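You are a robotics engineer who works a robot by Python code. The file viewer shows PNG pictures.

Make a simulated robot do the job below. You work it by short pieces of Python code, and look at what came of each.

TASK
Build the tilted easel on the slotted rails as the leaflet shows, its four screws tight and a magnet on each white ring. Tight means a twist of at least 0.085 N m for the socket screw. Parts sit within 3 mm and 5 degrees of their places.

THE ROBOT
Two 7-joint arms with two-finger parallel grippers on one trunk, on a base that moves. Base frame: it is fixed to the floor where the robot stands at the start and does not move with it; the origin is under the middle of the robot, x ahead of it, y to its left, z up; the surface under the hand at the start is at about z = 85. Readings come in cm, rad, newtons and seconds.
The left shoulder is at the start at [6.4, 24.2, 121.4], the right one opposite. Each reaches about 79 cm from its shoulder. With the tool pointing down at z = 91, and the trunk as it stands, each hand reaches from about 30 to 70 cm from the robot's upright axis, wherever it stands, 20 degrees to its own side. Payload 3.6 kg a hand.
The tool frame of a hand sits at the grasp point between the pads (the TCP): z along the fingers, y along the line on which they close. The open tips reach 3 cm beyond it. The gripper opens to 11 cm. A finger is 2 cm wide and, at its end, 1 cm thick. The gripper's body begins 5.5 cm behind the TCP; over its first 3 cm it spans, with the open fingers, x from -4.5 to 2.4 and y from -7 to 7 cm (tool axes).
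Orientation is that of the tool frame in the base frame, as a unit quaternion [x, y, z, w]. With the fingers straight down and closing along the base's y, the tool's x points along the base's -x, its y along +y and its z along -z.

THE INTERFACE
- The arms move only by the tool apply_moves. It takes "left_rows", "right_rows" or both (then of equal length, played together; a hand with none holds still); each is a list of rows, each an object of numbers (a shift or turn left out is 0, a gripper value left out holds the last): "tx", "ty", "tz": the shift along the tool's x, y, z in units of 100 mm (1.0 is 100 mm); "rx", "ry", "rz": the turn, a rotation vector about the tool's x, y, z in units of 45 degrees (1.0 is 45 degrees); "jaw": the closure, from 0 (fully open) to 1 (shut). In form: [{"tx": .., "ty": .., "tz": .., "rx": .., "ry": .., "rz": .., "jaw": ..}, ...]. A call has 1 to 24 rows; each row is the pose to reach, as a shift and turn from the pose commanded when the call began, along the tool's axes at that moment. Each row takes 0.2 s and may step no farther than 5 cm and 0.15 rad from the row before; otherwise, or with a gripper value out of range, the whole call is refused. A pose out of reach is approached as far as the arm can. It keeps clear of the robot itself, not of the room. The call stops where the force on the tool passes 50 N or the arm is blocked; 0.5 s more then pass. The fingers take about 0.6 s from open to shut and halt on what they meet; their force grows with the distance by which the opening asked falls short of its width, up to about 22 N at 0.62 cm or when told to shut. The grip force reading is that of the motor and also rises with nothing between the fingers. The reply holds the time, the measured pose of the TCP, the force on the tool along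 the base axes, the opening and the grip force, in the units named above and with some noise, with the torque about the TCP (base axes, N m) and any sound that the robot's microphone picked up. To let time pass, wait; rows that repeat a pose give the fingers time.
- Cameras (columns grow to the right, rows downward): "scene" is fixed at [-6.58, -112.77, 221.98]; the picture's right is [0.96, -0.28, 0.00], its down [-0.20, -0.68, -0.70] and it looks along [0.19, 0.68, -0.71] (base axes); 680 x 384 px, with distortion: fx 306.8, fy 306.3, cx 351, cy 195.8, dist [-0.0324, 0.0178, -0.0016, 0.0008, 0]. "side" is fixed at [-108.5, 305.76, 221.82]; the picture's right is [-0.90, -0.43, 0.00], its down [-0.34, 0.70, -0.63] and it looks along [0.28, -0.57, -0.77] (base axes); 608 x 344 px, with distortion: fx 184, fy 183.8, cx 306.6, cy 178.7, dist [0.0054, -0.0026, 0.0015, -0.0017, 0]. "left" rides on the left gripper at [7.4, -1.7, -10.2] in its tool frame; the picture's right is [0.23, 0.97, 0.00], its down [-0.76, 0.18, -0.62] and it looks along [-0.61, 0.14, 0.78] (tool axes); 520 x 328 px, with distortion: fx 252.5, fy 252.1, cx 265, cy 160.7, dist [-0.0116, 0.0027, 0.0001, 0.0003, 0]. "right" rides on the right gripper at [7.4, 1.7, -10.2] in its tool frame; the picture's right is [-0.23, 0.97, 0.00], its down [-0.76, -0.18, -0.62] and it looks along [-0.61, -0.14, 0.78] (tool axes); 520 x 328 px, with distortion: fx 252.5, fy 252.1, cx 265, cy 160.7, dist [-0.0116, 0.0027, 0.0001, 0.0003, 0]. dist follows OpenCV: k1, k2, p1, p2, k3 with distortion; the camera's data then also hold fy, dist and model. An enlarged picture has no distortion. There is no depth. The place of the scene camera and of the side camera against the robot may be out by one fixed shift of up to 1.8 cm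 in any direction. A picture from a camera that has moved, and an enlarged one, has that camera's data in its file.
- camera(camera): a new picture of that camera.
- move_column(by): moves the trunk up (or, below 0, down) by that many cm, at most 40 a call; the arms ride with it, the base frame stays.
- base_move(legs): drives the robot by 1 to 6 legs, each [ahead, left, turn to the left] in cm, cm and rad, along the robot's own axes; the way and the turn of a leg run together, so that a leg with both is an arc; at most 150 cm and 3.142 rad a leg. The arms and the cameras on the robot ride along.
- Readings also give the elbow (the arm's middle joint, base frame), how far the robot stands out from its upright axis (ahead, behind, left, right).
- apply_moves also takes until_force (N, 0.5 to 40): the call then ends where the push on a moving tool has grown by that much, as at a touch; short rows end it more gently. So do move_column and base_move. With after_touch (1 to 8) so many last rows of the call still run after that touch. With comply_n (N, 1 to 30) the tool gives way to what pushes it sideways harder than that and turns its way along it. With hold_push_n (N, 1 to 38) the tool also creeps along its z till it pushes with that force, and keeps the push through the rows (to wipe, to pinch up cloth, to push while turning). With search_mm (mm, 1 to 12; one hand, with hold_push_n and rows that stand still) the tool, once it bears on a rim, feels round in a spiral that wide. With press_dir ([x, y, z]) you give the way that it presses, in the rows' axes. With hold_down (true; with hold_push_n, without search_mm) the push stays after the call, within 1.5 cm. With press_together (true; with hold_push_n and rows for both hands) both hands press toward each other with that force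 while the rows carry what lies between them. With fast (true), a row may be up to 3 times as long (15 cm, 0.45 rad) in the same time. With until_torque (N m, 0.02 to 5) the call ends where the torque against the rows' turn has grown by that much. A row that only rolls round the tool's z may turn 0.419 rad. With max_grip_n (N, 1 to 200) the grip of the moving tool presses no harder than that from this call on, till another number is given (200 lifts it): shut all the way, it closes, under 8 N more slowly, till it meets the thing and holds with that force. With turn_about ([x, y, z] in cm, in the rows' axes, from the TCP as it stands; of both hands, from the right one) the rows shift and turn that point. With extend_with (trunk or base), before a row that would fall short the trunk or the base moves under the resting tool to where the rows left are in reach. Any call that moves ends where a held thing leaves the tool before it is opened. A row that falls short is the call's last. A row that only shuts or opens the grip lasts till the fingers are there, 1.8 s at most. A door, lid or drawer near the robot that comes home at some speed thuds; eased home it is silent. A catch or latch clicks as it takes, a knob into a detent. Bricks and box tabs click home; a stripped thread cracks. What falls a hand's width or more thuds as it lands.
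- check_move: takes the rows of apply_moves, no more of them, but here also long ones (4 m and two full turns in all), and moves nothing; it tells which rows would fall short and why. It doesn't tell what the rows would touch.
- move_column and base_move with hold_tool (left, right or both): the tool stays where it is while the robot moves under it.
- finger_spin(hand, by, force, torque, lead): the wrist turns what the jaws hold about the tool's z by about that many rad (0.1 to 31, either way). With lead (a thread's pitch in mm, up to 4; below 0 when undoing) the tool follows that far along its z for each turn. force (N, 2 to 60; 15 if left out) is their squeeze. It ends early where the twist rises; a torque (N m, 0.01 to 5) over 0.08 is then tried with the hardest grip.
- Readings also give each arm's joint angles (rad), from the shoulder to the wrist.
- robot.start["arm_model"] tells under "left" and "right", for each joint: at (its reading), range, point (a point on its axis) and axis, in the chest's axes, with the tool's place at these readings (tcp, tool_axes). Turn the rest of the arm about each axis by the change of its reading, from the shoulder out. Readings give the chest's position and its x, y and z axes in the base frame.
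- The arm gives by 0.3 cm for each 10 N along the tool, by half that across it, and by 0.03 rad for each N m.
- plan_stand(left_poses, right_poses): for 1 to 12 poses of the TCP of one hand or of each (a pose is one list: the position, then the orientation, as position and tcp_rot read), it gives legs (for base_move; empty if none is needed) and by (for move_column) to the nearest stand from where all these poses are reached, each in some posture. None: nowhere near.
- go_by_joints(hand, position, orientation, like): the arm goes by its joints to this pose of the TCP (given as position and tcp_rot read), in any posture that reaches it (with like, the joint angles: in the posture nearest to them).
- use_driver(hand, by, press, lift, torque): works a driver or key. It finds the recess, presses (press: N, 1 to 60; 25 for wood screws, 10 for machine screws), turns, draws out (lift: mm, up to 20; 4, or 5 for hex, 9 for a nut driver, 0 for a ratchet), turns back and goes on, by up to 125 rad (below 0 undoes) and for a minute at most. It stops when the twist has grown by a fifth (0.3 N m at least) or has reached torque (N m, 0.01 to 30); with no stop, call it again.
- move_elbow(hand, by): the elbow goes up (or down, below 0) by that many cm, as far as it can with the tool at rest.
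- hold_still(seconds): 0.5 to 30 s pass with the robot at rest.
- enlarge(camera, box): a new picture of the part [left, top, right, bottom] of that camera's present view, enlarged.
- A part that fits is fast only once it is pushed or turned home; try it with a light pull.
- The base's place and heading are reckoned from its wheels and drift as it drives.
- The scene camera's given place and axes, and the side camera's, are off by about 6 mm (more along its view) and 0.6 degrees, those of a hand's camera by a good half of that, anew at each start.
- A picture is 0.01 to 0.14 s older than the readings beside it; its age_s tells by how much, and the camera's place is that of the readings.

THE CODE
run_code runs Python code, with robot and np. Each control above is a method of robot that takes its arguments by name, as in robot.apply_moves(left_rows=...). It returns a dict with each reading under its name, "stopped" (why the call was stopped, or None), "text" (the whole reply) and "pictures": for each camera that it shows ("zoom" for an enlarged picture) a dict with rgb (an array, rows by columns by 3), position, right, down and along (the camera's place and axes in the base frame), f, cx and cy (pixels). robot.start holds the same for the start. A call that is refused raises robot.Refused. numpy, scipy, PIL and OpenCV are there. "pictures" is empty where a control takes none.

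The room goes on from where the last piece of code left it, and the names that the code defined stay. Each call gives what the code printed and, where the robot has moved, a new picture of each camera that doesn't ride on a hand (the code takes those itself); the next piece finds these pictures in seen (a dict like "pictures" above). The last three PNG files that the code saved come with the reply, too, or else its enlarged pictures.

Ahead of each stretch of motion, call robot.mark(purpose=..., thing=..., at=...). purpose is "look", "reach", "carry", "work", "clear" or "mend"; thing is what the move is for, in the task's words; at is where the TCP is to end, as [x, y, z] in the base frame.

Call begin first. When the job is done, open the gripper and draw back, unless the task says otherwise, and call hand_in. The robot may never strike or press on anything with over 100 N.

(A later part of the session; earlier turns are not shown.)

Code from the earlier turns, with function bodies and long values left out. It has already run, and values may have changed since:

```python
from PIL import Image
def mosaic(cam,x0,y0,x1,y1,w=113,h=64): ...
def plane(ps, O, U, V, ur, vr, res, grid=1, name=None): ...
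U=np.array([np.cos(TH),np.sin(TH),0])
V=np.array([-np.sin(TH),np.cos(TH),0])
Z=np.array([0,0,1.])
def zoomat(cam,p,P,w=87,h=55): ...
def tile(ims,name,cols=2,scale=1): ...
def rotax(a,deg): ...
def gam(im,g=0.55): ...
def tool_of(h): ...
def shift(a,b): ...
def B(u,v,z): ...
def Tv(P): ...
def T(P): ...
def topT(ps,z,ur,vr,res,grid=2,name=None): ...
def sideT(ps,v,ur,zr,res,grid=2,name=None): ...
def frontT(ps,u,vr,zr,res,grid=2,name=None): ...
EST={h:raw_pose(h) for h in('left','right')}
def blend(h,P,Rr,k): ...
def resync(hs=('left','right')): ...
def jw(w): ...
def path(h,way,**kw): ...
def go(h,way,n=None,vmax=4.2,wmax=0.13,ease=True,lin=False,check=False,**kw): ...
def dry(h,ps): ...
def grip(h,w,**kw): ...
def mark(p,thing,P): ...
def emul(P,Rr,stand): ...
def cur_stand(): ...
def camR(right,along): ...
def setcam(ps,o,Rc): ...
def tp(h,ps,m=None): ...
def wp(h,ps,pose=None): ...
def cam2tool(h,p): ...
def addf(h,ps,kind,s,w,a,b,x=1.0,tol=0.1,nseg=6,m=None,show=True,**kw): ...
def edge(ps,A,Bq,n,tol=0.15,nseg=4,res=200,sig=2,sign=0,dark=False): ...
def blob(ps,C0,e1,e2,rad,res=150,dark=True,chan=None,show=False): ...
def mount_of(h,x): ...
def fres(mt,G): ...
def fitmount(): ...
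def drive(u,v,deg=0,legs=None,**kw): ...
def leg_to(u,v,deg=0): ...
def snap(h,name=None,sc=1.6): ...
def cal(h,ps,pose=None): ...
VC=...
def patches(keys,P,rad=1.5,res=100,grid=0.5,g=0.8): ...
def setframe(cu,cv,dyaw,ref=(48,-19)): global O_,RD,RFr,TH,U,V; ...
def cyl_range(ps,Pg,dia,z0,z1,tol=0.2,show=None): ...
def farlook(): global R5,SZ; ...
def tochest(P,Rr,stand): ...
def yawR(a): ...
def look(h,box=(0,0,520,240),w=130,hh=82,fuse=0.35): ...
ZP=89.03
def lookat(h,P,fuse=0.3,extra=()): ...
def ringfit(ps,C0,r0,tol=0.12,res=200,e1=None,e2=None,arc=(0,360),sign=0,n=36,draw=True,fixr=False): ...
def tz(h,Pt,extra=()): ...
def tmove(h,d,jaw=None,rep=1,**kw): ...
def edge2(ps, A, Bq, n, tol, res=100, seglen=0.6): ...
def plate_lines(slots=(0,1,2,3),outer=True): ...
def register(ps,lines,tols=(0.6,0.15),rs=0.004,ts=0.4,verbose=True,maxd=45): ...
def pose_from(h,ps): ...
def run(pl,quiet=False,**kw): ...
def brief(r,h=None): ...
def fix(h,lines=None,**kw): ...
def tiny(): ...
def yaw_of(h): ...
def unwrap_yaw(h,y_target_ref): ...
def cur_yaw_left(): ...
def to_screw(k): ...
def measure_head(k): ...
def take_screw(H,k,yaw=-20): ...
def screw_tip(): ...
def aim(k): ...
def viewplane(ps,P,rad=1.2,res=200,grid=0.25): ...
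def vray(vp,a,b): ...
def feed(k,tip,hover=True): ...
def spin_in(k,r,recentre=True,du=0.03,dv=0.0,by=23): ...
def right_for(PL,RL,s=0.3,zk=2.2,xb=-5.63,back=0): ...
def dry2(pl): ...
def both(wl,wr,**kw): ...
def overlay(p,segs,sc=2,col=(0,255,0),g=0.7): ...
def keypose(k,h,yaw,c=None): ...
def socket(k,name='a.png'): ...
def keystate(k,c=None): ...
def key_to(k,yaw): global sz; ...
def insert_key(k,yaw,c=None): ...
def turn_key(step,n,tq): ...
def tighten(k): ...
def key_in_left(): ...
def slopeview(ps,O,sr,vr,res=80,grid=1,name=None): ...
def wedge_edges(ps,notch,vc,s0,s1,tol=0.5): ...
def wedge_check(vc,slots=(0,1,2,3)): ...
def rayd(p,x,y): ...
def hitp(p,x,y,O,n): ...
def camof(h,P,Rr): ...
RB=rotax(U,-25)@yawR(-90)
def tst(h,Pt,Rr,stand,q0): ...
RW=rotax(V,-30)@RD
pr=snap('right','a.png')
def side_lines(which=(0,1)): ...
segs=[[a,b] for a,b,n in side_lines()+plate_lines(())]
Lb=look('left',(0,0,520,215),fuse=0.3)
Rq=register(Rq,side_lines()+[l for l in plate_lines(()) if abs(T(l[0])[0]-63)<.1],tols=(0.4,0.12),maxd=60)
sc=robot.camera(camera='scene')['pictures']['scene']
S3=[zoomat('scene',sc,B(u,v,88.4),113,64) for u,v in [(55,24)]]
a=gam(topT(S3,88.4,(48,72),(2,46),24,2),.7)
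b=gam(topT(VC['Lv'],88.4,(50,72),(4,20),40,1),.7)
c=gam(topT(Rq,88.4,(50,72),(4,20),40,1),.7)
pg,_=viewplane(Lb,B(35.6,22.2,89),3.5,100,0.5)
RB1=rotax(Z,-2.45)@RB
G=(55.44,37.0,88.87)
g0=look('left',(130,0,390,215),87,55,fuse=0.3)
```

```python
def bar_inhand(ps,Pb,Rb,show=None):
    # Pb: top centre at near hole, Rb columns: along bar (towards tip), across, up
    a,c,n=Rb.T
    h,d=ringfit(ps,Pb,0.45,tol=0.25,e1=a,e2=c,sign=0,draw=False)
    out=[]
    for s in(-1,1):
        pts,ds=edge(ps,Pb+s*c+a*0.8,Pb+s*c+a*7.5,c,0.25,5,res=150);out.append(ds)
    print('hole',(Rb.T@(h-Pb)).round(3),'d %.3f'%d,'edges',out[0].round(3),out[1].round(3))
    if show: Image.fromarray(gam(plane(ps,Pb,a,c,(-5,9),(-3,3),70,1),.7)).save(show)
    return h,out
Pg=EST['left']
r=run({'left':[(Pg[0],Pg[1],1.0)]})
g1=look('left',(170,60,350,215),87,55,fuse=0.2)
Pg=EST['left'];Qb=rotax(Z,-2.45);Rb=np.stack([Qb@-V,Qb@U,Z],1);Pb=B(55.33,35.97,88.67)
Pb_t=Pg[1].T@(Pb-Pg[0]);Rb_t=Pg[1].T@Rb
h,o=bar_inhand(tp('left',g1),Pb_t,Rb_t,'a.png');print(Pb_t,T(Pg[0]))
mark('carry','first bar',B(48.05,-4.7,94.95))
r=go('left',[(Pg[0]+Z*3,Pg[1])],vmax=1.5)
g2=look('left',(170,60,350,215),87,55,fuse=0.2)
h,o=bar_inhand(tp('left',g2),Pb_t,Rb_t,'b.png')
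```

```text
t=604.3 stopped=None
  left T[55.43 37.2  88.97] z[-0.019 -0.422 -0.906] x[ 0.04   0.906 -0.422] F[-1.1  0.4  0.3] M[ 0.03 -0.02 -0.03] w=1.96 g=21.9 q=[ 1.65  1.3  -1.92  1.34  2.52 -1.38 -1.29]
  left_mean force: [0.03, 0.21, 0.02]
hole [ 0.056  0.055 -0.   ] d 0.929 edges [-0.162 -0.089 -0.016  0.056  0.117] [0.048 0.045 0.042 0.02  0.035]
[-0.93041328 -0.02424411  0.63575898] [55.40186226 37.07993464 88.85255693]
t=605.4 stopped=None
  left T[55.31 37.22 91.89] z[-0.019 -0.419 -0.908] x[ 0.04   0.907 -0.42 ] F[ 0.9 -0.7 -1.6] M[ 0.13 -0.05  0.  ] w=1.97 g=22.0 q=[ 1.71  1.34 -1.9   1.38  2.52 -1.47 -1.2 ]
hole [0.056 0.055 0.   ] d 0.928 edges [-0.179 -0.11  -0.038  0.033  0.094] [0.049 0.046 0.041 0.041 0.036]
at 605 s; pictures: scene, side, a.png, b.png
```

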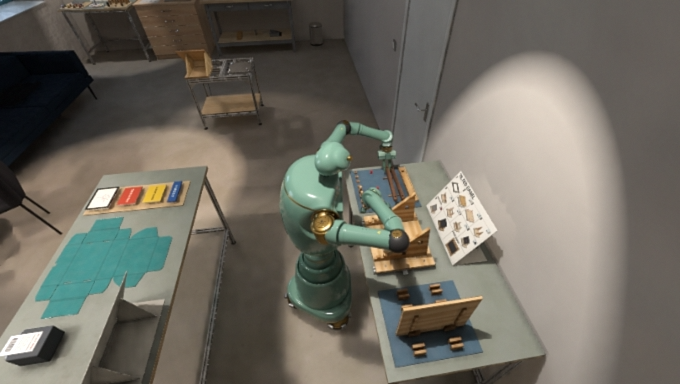

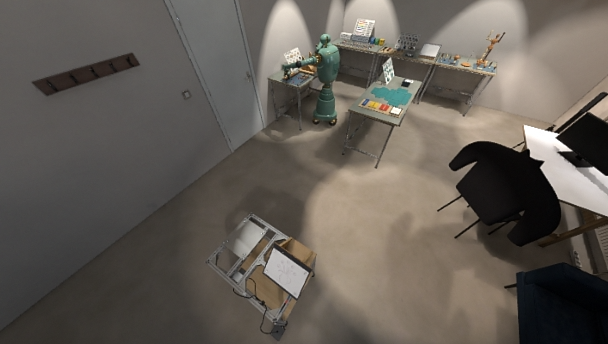

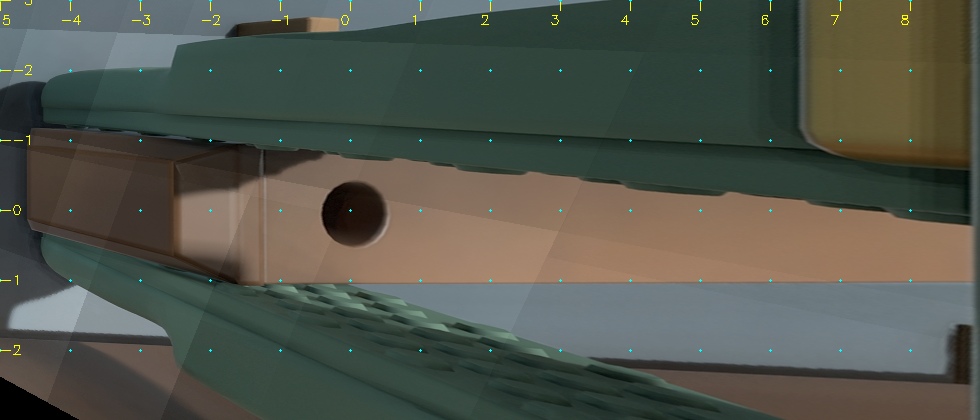

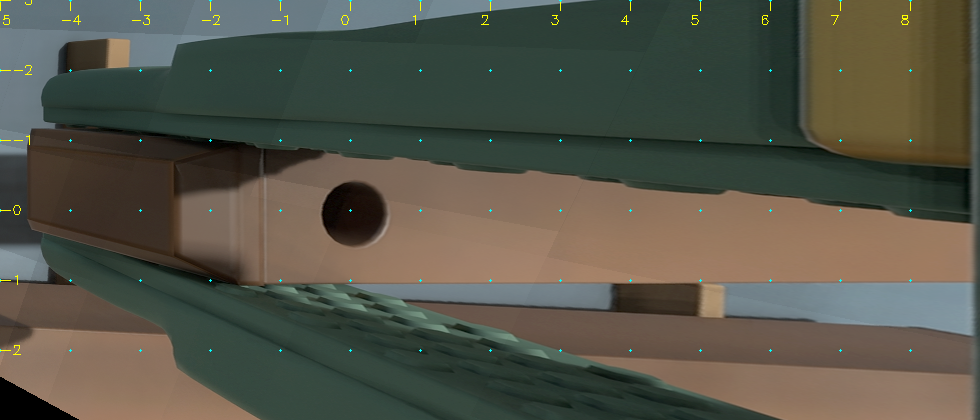

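```python
BAR=dict(P=Pb_t+Rb_t@np.array([0.056,0.055,-1.22]),R=Rb_t)
RBW=np.stack([-V,U,Z],1)
def barpose(u,vh,z,yaw=0,pitch=0):
    # tool pose putting the near hole's axis point at (u,vh,z); yaw: tip towards +u (deg); pitch: tip up (deg)
    Rw_=rotax(Z,yaw)@rotax(U,-pitch)@RBW;Rt=Rw_@BAR['R'].T
    return B(u,vh,z)-Rt@BAR['P'],Rt
def barline(pose=None):
    P,Rr=pose or EST['left'];return P+Rr@BAR['P'],Rr@BAR['R']
def barsegs(Pa,Rw_,L=26.25,w=1.0,hh=1.22):
    a,c,n=Rw_.T;S=[]
    for sc_ in(-1,1):
        for sn in(-1,1): S.append([Pa-a*1.33+c*sc_*w+n*sn*hh,Pa+a*(L+1.33)+c*sc_*w+n*sn*hh])
    S.append([Pa+a*(L+1.33)+c*x*w+n*y*hh for x,y in[(-1,-1),(1,-1),(1,1),(-1,1),(-1,-1)]])
    S.append([Pa+a*L+n*hh+0.46*(a*np.cos(t)+c*np.sin(t)) for t in np.linspace(0,2*np.pi,20)])
    return S
S1=barpose(48.05,23.9,93.53)
mid=barpose(50,30.5,93.3,yaw=-0.6)
r=go('left',[mid,S1],vmax=2.6,check=True)
Pa,Rw_=barline();print('bar',T(Pa).round(2),Tv(Rw_[:,0]).round(4))
pr=snap('right');prw=wp('right',[pr])[0]
Rq=wp('right',mosaic('right',330,0,520,130,87,55))
Image.fromarray(overlay(prw,barsegs(Pa,Rw_),2)).save('a.png')
Image.fromarray(gam(topT(Rq,94.75,(43,53),(-8,8),60,1),.7)).save('b.png')
snap('left','c.png')
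```

```text
t=607.6 stopped=None
  left T[48.09 25.02 95.07] z[ 0.002 -0.422 -0.907] x[-0.002  0.907 -0.422] F[-0.3 -1.  -1.1] M[ 0.11 -0.03  0.02] w=1.97 g=22.2 q=[ 1.74  1.49 -1.82  2.02  2.22 -1.32 -0.68]
bar [48.11 23.86 93.63] [ 0.002 -1.    -0.001]
at 608 s; pictures: scene, side, a.png, b.png, c.png
```

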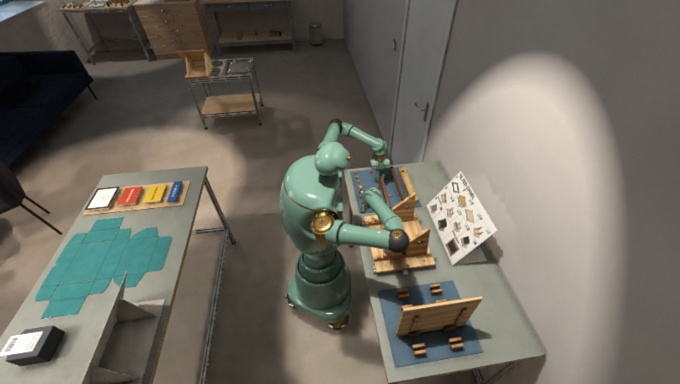

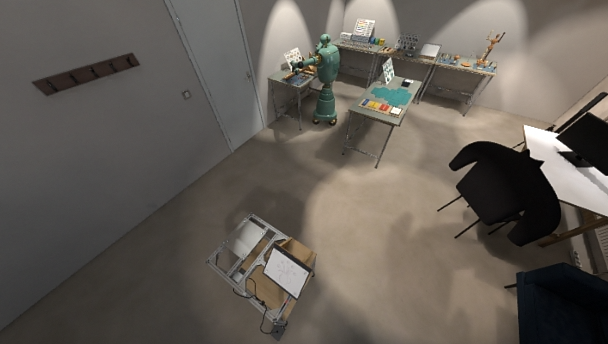

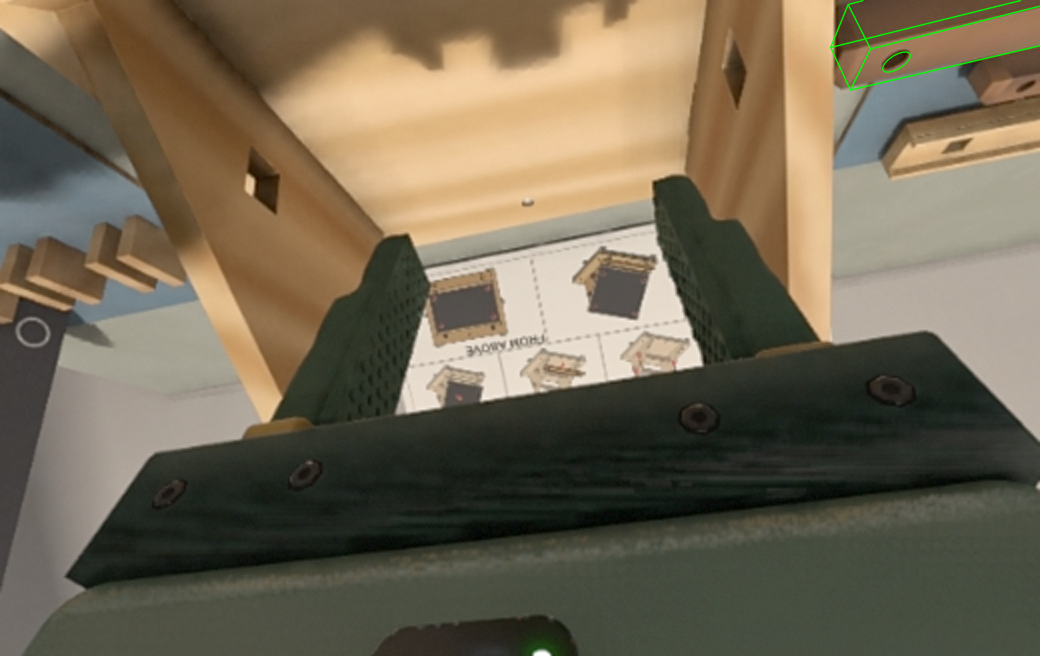

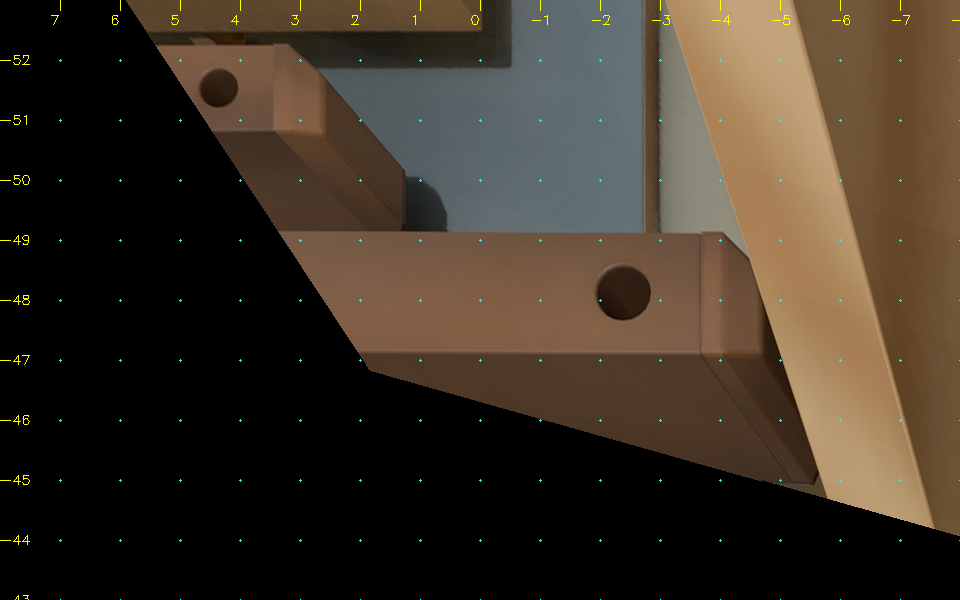

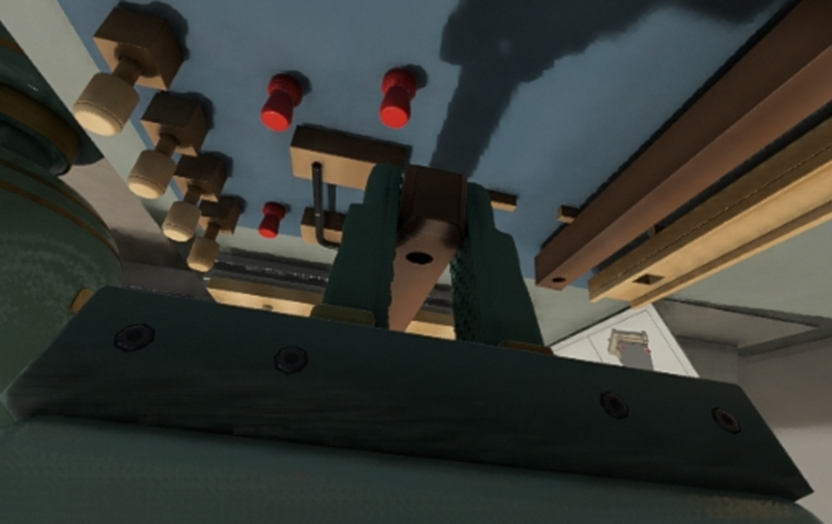

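```python
Ra=VC['Rq']
h1=gam(sideT(Ra,-8.25,(46,50),(91.5,95.5),120,0.5),.7);h2=gam(sideT(Ra,-29.75,(46,50),(91.5,95.5),120,0.5),.7)
tile([h1,h2],'c.png')
r=go('left',[barpose(48.05,20.5,93.53),barpose(48.05,12,93.52)],vmax=0.6,lin=True,ease=(False,True),until_force=7)
Pa,Rw_=barline();print('bar',T(Pa).round(2),Tv(Rw_[:,0]).round(4))
pr=snap('right');prw=wp('right',[pr])[0]
Rq=wp('right',mosaic('right',200,0,520,130,87,55))
Image.fromarray(overlay(prw,barsegs(Pa,Rw_),2)).save('a.png')
Image.fromarray(gam(topT(Rq,94.75,(43,53),(-19,3),50,1),.7)).save('b.png')
```

```text
t=612.8 stopped=None
  left T[48.05 13.26 95.  ] z[-0.002 -0.425 -0.905] x[ 0.001  0.905 -0.425] F[-0.7 -0.7 -0.5] M[ 0.16 -0.03  0.05] w=1.97 g=22.1 q=[ 1.82  1.21 -1.94  2.15  2.01 -1.12 -0.32]
bar [48.07 12.07 93.58] [-0.0016 -1.      0.0013]
at 613 s; pictures: scene, side, c.png, a.png, b.png
```

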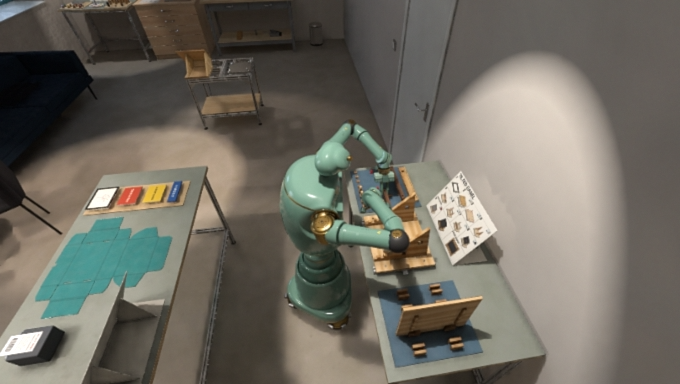

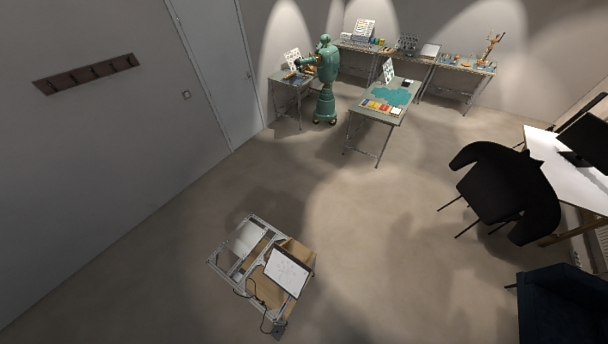

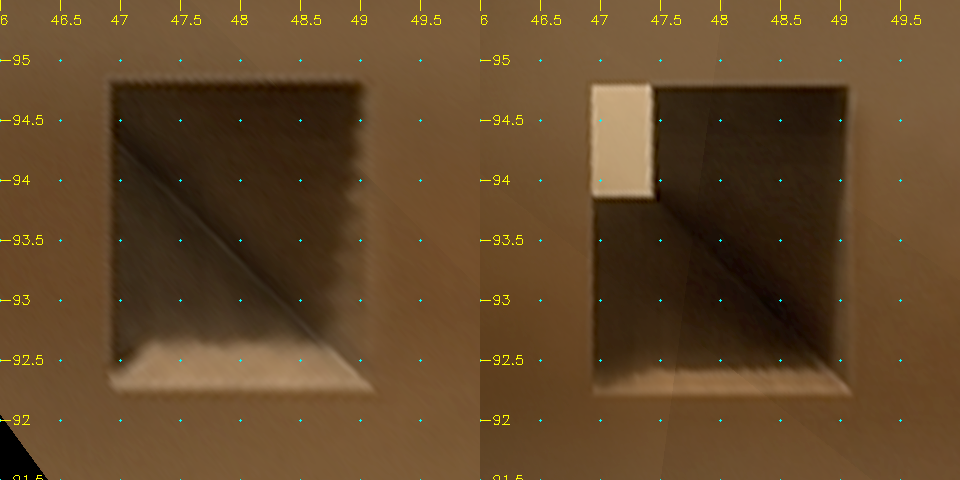

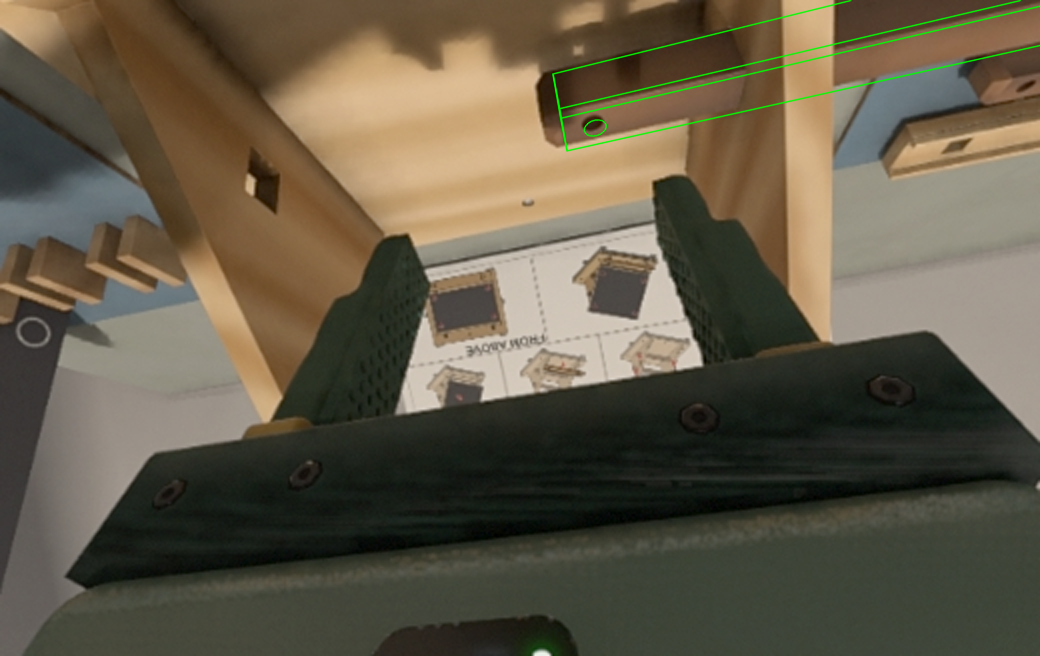

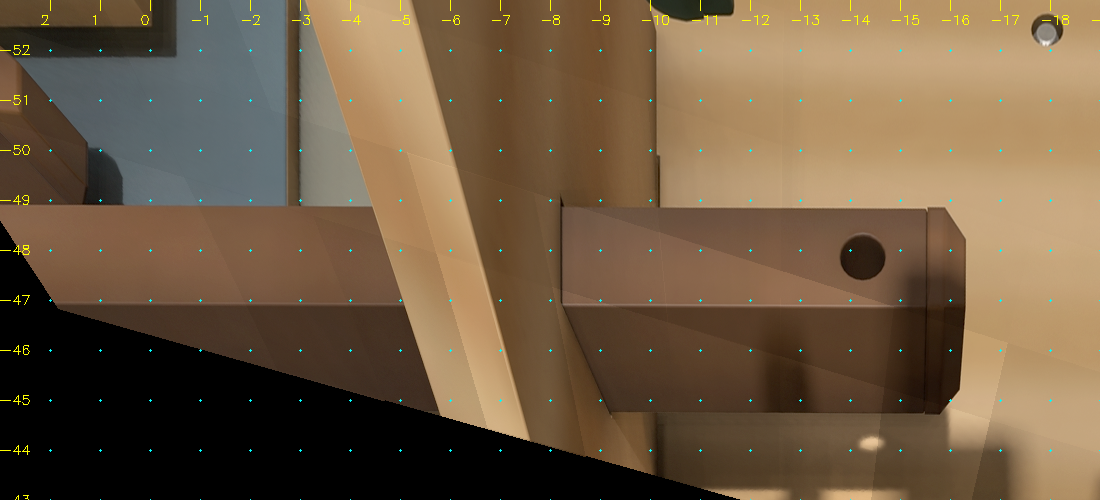

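```python
def barlook(z,ur,vr,box=(60,0,520,150),res=40):
    Pa,Rw_=barline();print('bar',T(Pa).round(2),Tv(Rw_[:,0]).round(4))
    Rq=wp('right',mosaic('right',*box,87,55))
    Image.fromarray(gam(topT(Rq,z,ur,vr,res,1),.7)).save('b.png');return Rq
r=go('left',[barpose(48.1,-0.5,93.53)],vmax=0.55,lin=True,ease=(False,True),until_force=7)
Rq=barlook(94.75,(43,53),(-32,0))
snap('left','a.png')
```

```text
t=618.4 stopped=None
  left T[47.93  0.8  94.83] z[ 0.004 -0.426 -0.905] x[-0.003  0.905 -0.426] F[1.6 1.2 1.1] M[0.03 0.   0.11] w=1.97 g=22.2 q=[ 1.78  0.82 -1.89  2.12  1.82 -1.03  0.09]
bar [48.   -0.4  93.46] [ 0.0033 -1.      0.0022]
at 618 s; pictures: scene, side, b.png, a.png
```

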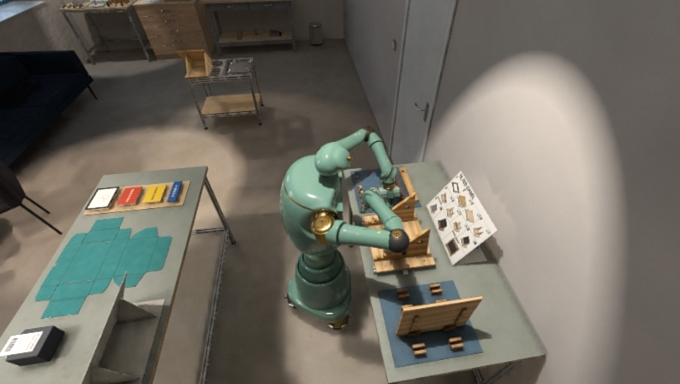

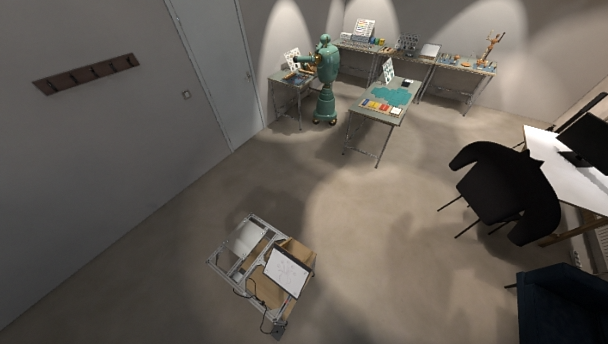

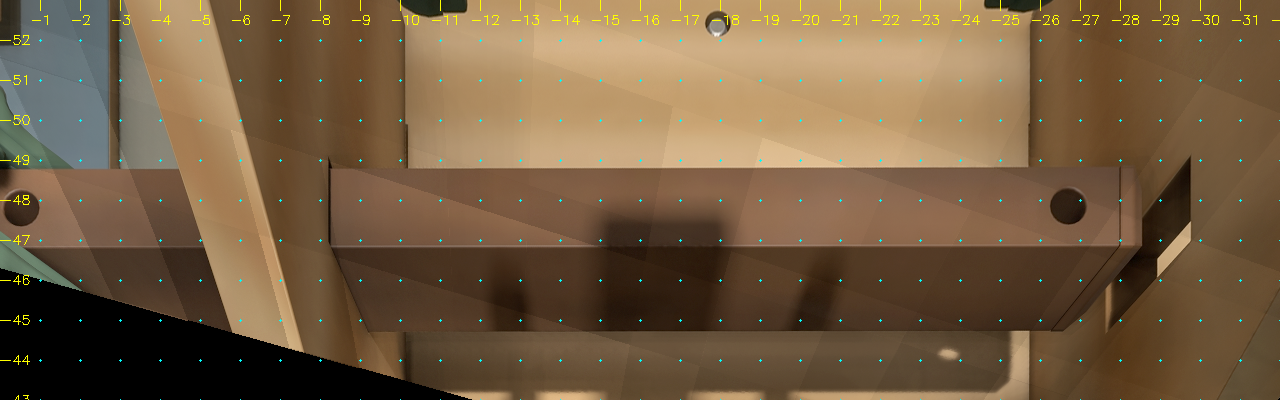

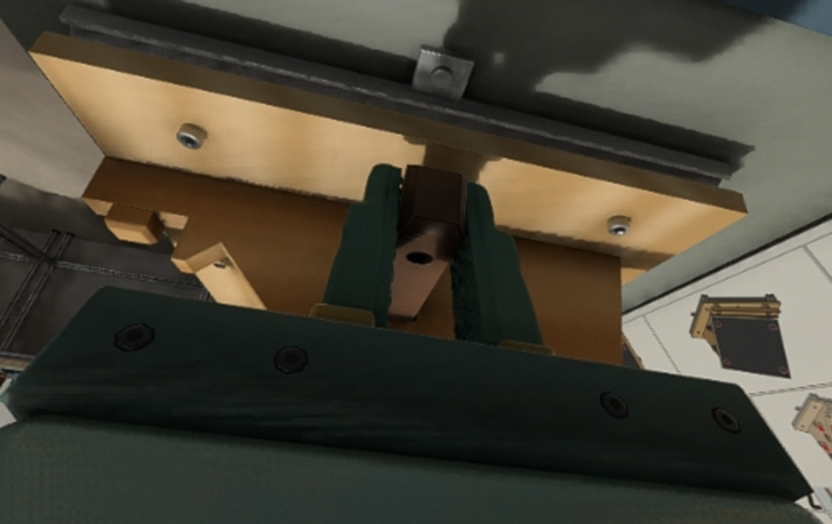

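```python
r=go('left',[barpose(48.1,-5.45,93.52)],vmax=0.45,lin=True,ease=(False,True),until_force=9)
Rq=barlook(94.7,(43,53),(-35,0))
Lq=look('left',(130,40,390,215),87,55,fuse=0.2)
Image.fromarray(gam(topT(Lq,94.7,(45,51),(-9,-1),100,0.5),.7)).save('c.png')
snap('left','a.png')
```

```text
t=621.9 stopped=stopped in row 13 (left hand): the force on the tool changed by as much as was asked; the commanded pose now lies on the row's line, as far along as the tool got
  left T[48.21 -4.07 94.92] z[ 0.001 -0.419 -0.908] x[ 0.     0.908 -0.419] F[-0.2  5.5  0.9] M[0.02 0.03 0.  ] w=1.97 g=21.9 q=[ 1.79  0.65 -1.9   2.05  1.8  -1.01  0.18]
  stopped in row 13 (left hand): the force on the tool changed by as much as was asked; the commanded pose now lies on the row's line, as far along as the tool got
bar [48.24 -5.23 93.51] [-0.0001 -1.     -0.0042]
at 622 s; pictures: scene, side, b.png, c.png, a.png
```

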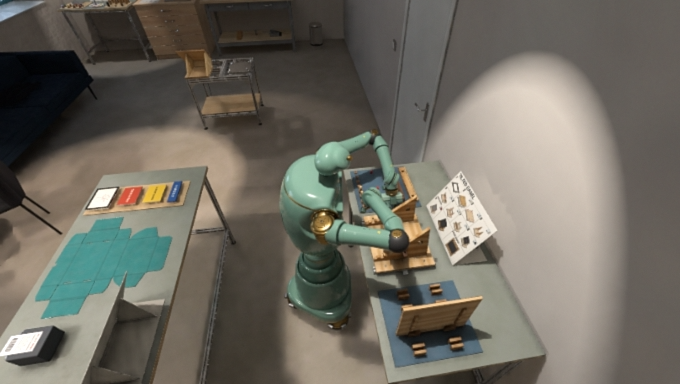

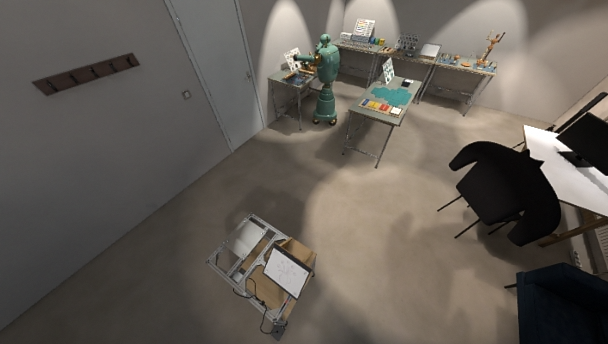

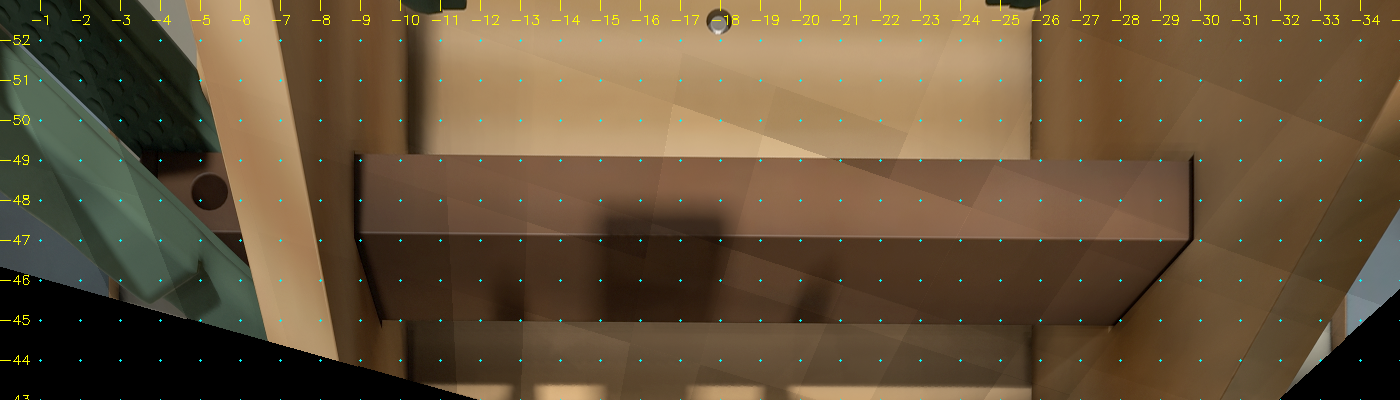

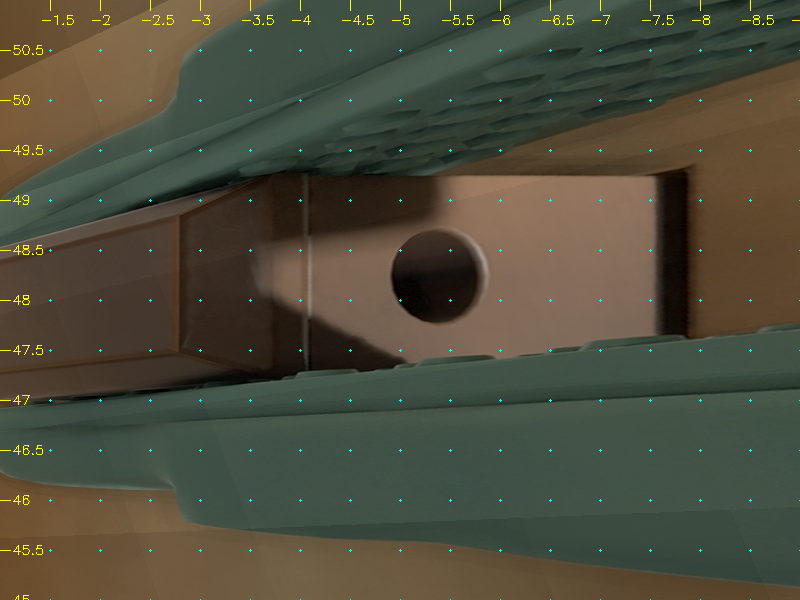

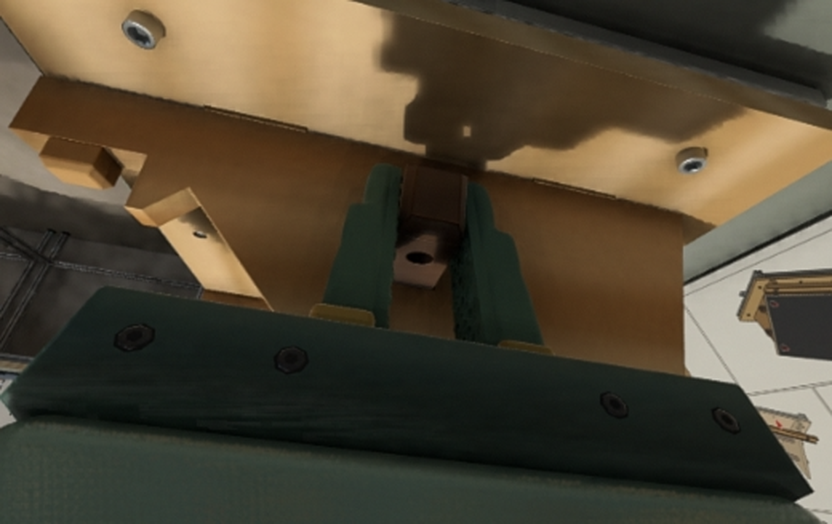

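```python
def side_lean(ps,k,us=(44,54),tol=1.6,nseg=5):
    vc=(-7.5,-30.5)[k];out=[]
    for s in(1,-1):
        pts,ds=edge(ps,B(us[0],vc+s*0.75,us[0]+52.95),B(us[1],vc+s*0.75,us[1]+52.95),V,tol,nseg,res=60);out.append(ds)
    print('side',k+1,'left edge',out[0].round(2),'right edge',out[1].round(2))
mark('mend','first side',EST['left'][0]+V*0.65)
Pq,Rq_=EST['left']
r=go('left',[(Pq+V*0.68,Rq_)],vmax=0.25,lin=True,ease=False)
Rq=barlook(94.7,(43,53),(-35,0),box=(20,0,480,200))
Image.fromarray(gam(slopeview(Rq,B(39.55,0,92.5),(0,24),(-34,-4),36,1),.7)).save('a.png')
```

```text
t=622.8 stopped=None
  left T[47.92 -3.44 94.9 ] z[-0.002 -0.419 -0.908] x[ 0.003  0.908 -0.419] F[-0.4 -1.2  0.6] M[-0.05  0.02 -0.05] w=1.97 g=22.3 q=[ 1.78  0.67 -1.9   2.06  1.8  -1.01  0.18]
bar [48.2  -4.57 93.54] [-0.0009 -1.     -0.0037]
at 623 s; pictures: scene, side, b.png, a.png
```

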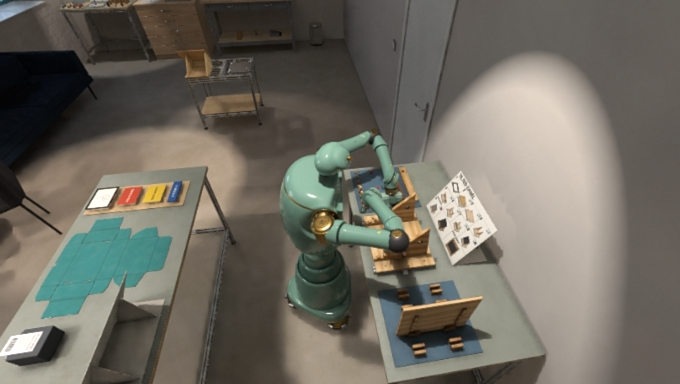

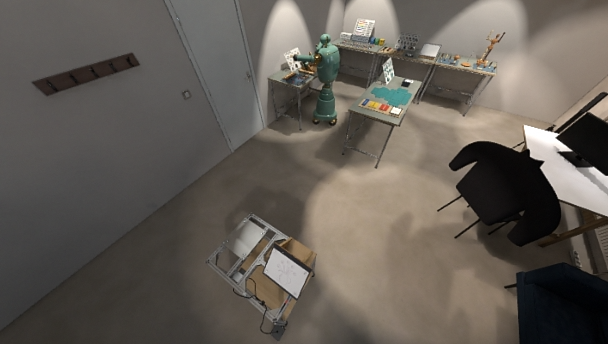

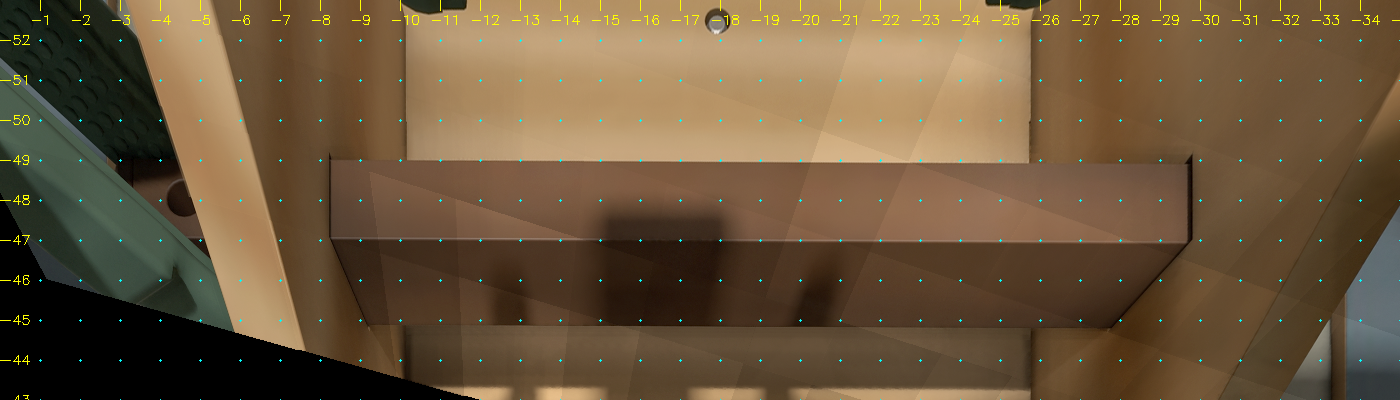

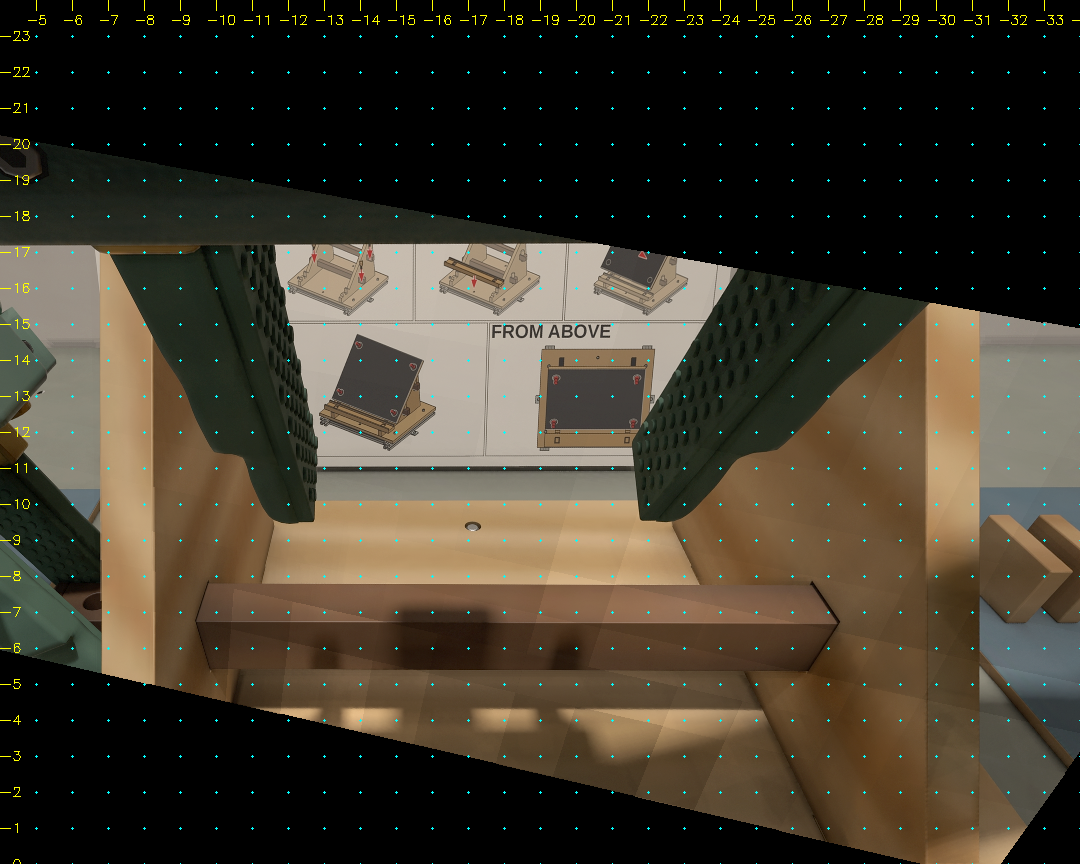

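```python
Pq,Rq_=EST['left'];q0=T(Pq)
mark('clear','first bar',B(48.3,3,97))
r=run({'left':[(Pq,Rq_,jw(3.4))]},quiet=True)
mark('reach','second bar',B(59.76,39.65,88.87))
wl=[(B(q0[0],q0[1]+2.2,q0[2]+1.2),RB,jw(3.4)),(B(50,8,97.5),RB),(B(58,34,96),RB),(B(59.76,40.2,92.8),RB,jw(3.4))]
PK=(50.3,-14.9,104.3)
wr=[(B(44.5,-16.3,105.2),RW,jw(9)),(B(49,-15.5,104.7),RW,0.0),(B(*PK),RW,0.0)]
pl=both(wl,wr);c=dry2(pl);print(c)
if 'every row' in c:
    r=run(pl)
    Lb=look('left',(100,0,420,215),fuse=0.3)
    Image.fromarray(gam(topT(Lb,88.67,(56,64),(27,43),60,1),.7)).save('b.png')
    Rq=look('right',(0,0,520,230),fuse=0.3)
    Image.fromarray(gam(slopeview(Rq,B(39.55,0,92.5),(6,26),(-34,-2),34,1),.7)).save('a.png')
    snap('right','c.png')
```

```text
every row is in reach
t=626.8 stopped=None
  left T[59.68 40.05 92.66] z[-0.006 -0.429 -0.904] x[ 0.     0.904 -0.429] F[-0.4 -0.5  0.2] M[ 0.02 -0.01 -0.01] w=3.39 g=0.1 q=[ 1.61  1.18 -1.78  1.03  2.63 -1.61 -1.27]
  right T[ 50.36 -14.86 104.46] z[ 0.496 -0.003 -0.868] x[-0.868 -0.006 -0.496] F[ 0.4  0.  -0.8] M[ 0.03 -0.01  0.01] w=10.95 g=0.2 q=[ 1.82  0.42 -1.64  2.11  1.71 -1.84  2.19]
at 627 s; pictures: scene, side, b.png, a.png, c.png
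```

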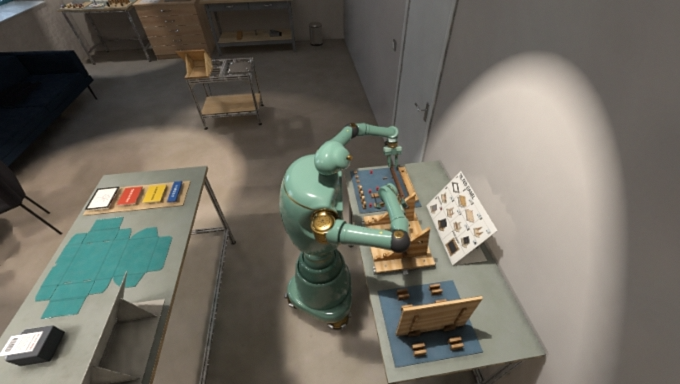

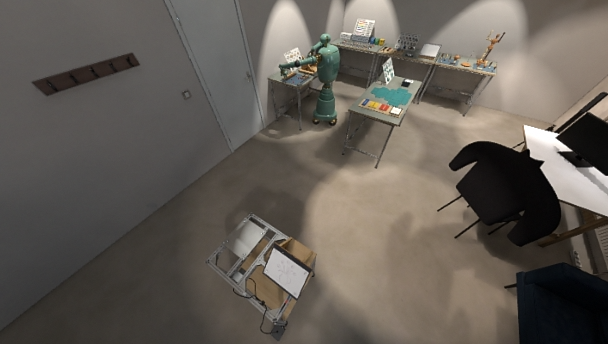

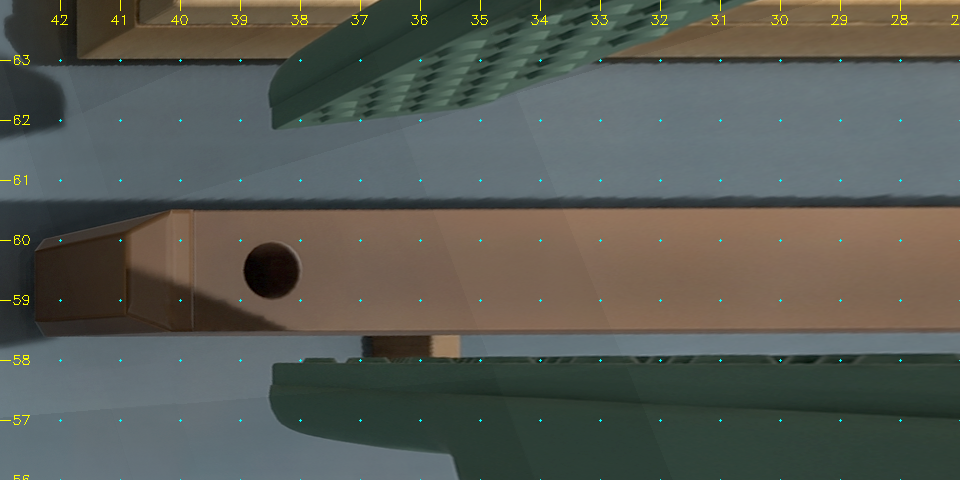

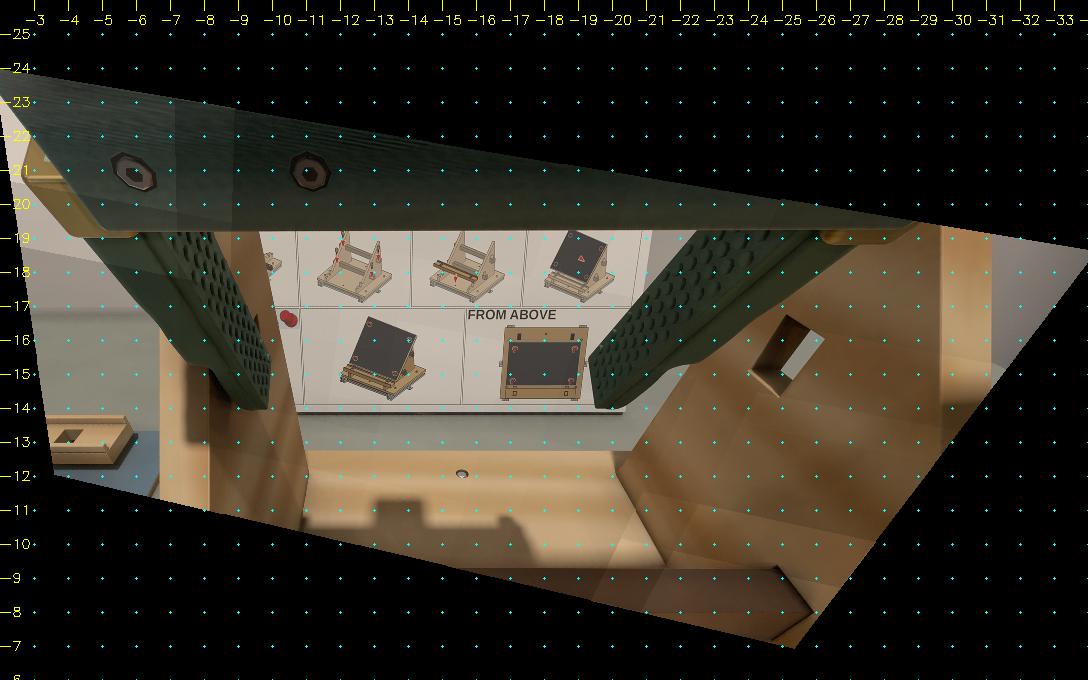

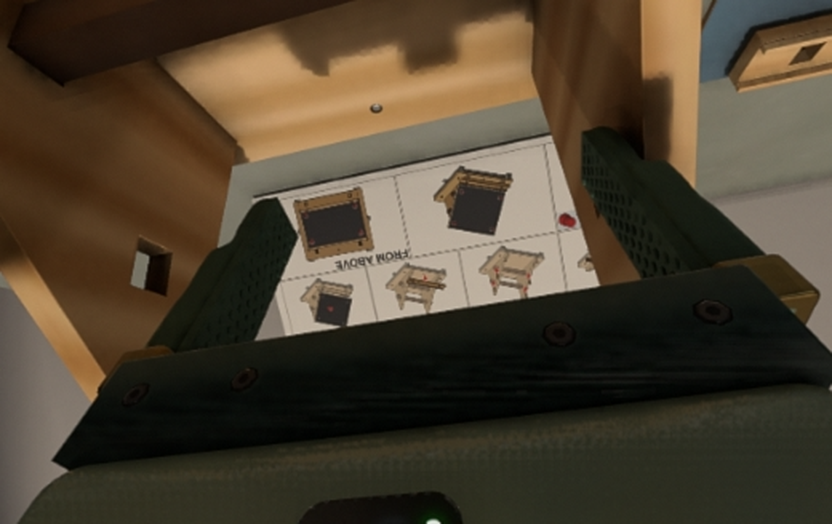

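```python
RLINES=side_lines()+[l for l in plate_lines(()) if abs(T(l[0])[0]-63)<.1]
Rq=register(Rq,RLINES,tols=(0.4,0.12),maxd=60);VC['Rk']=Rq;EST['right']=pose_from('right',Rq);print(T(EST['right'][0]))
Image.fromarray(gam(sideT(Rq,-29.75,(53,57),(99,103),120,0.5),.7)).save('c.png')
RB2=rotax(Z,0.2)@RB
G=(59.5,39.6,88.87)
r=go('left',[(B(59.5,39.75,90.5),RB2,jw(3.2)),(B(*G),RB2,jw(3.0))],vmax=1.6,until_force=8)
if r['stopped'] is None:
    Pg=EST['left']
    r=run({'left':[(Pg[0],Pg[1],1.0)]})
    g1=look('left',(170,60,350,215),87,55,fuse=0.3)
    Pg=EST['left'];Qb=rotax(Z,0.2);Rb=np.stack([Qb@-V,Qb@U,Z],1);Pb=B(59.5,38.47,88.67)
    Pb_t=Pg[1].T@(Pb-Pg[0]);Rb_t=Pg[1].T@Rb
    h,o=bar_inhand(tp('left',g1),Pb_t,Rb_t,'a.png');print(Pb_t,T(Pg[0]))
```

```text
reg n=60 inl=58 med=0.004 dt [ 0.212 -0.076  0.249] dr [-0.08  0.83 -0.01] sd [0.045 0.049 0.055] [0.07 0.12 0.08]
[ 50.48129925 -14.97532081 104.4636736 ]
t=628.7 stopped=None
  left T[59.44 39.6  89.06] z[ 0.001 -0.421 -0.907] x[-0.005  0.907 -0.421] F[ 0.7 -0.5  0. ] M[-0.02 -0.    0.  ] w=2.99 g=0.1 q=[ 1.52  1.17 -1.77  1.03  2.6  -1.5  -1.33]
t=629.3 stopped=None
  left T[59.47 39.65 89.04] z[ 0.001 -0.421 -0.907] x[-0.005  0.907 -0.421] F[-0.2  0.6  1.3] M[ 0.02 -0.05  0.05] w=2.00 g=22.0 q=[ 1.52  1.16 -1.77  1.02  2.6  -1.5  -1.33]
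  left_mean force: [-0.29, -0.11, 0.26]
hole [0.013 0.043 0.   ] d 0.937 edges [-0.198 -0.127 -0.053  0.019  0.085] [0.055 0.063 0.071 0.08  0.087]
[-0.91546455  0.00044124  0.72172779] [59.49455727 39.6044125  88.93841233]
at 629 s; pictures: scene, side, c.png, a.png
```

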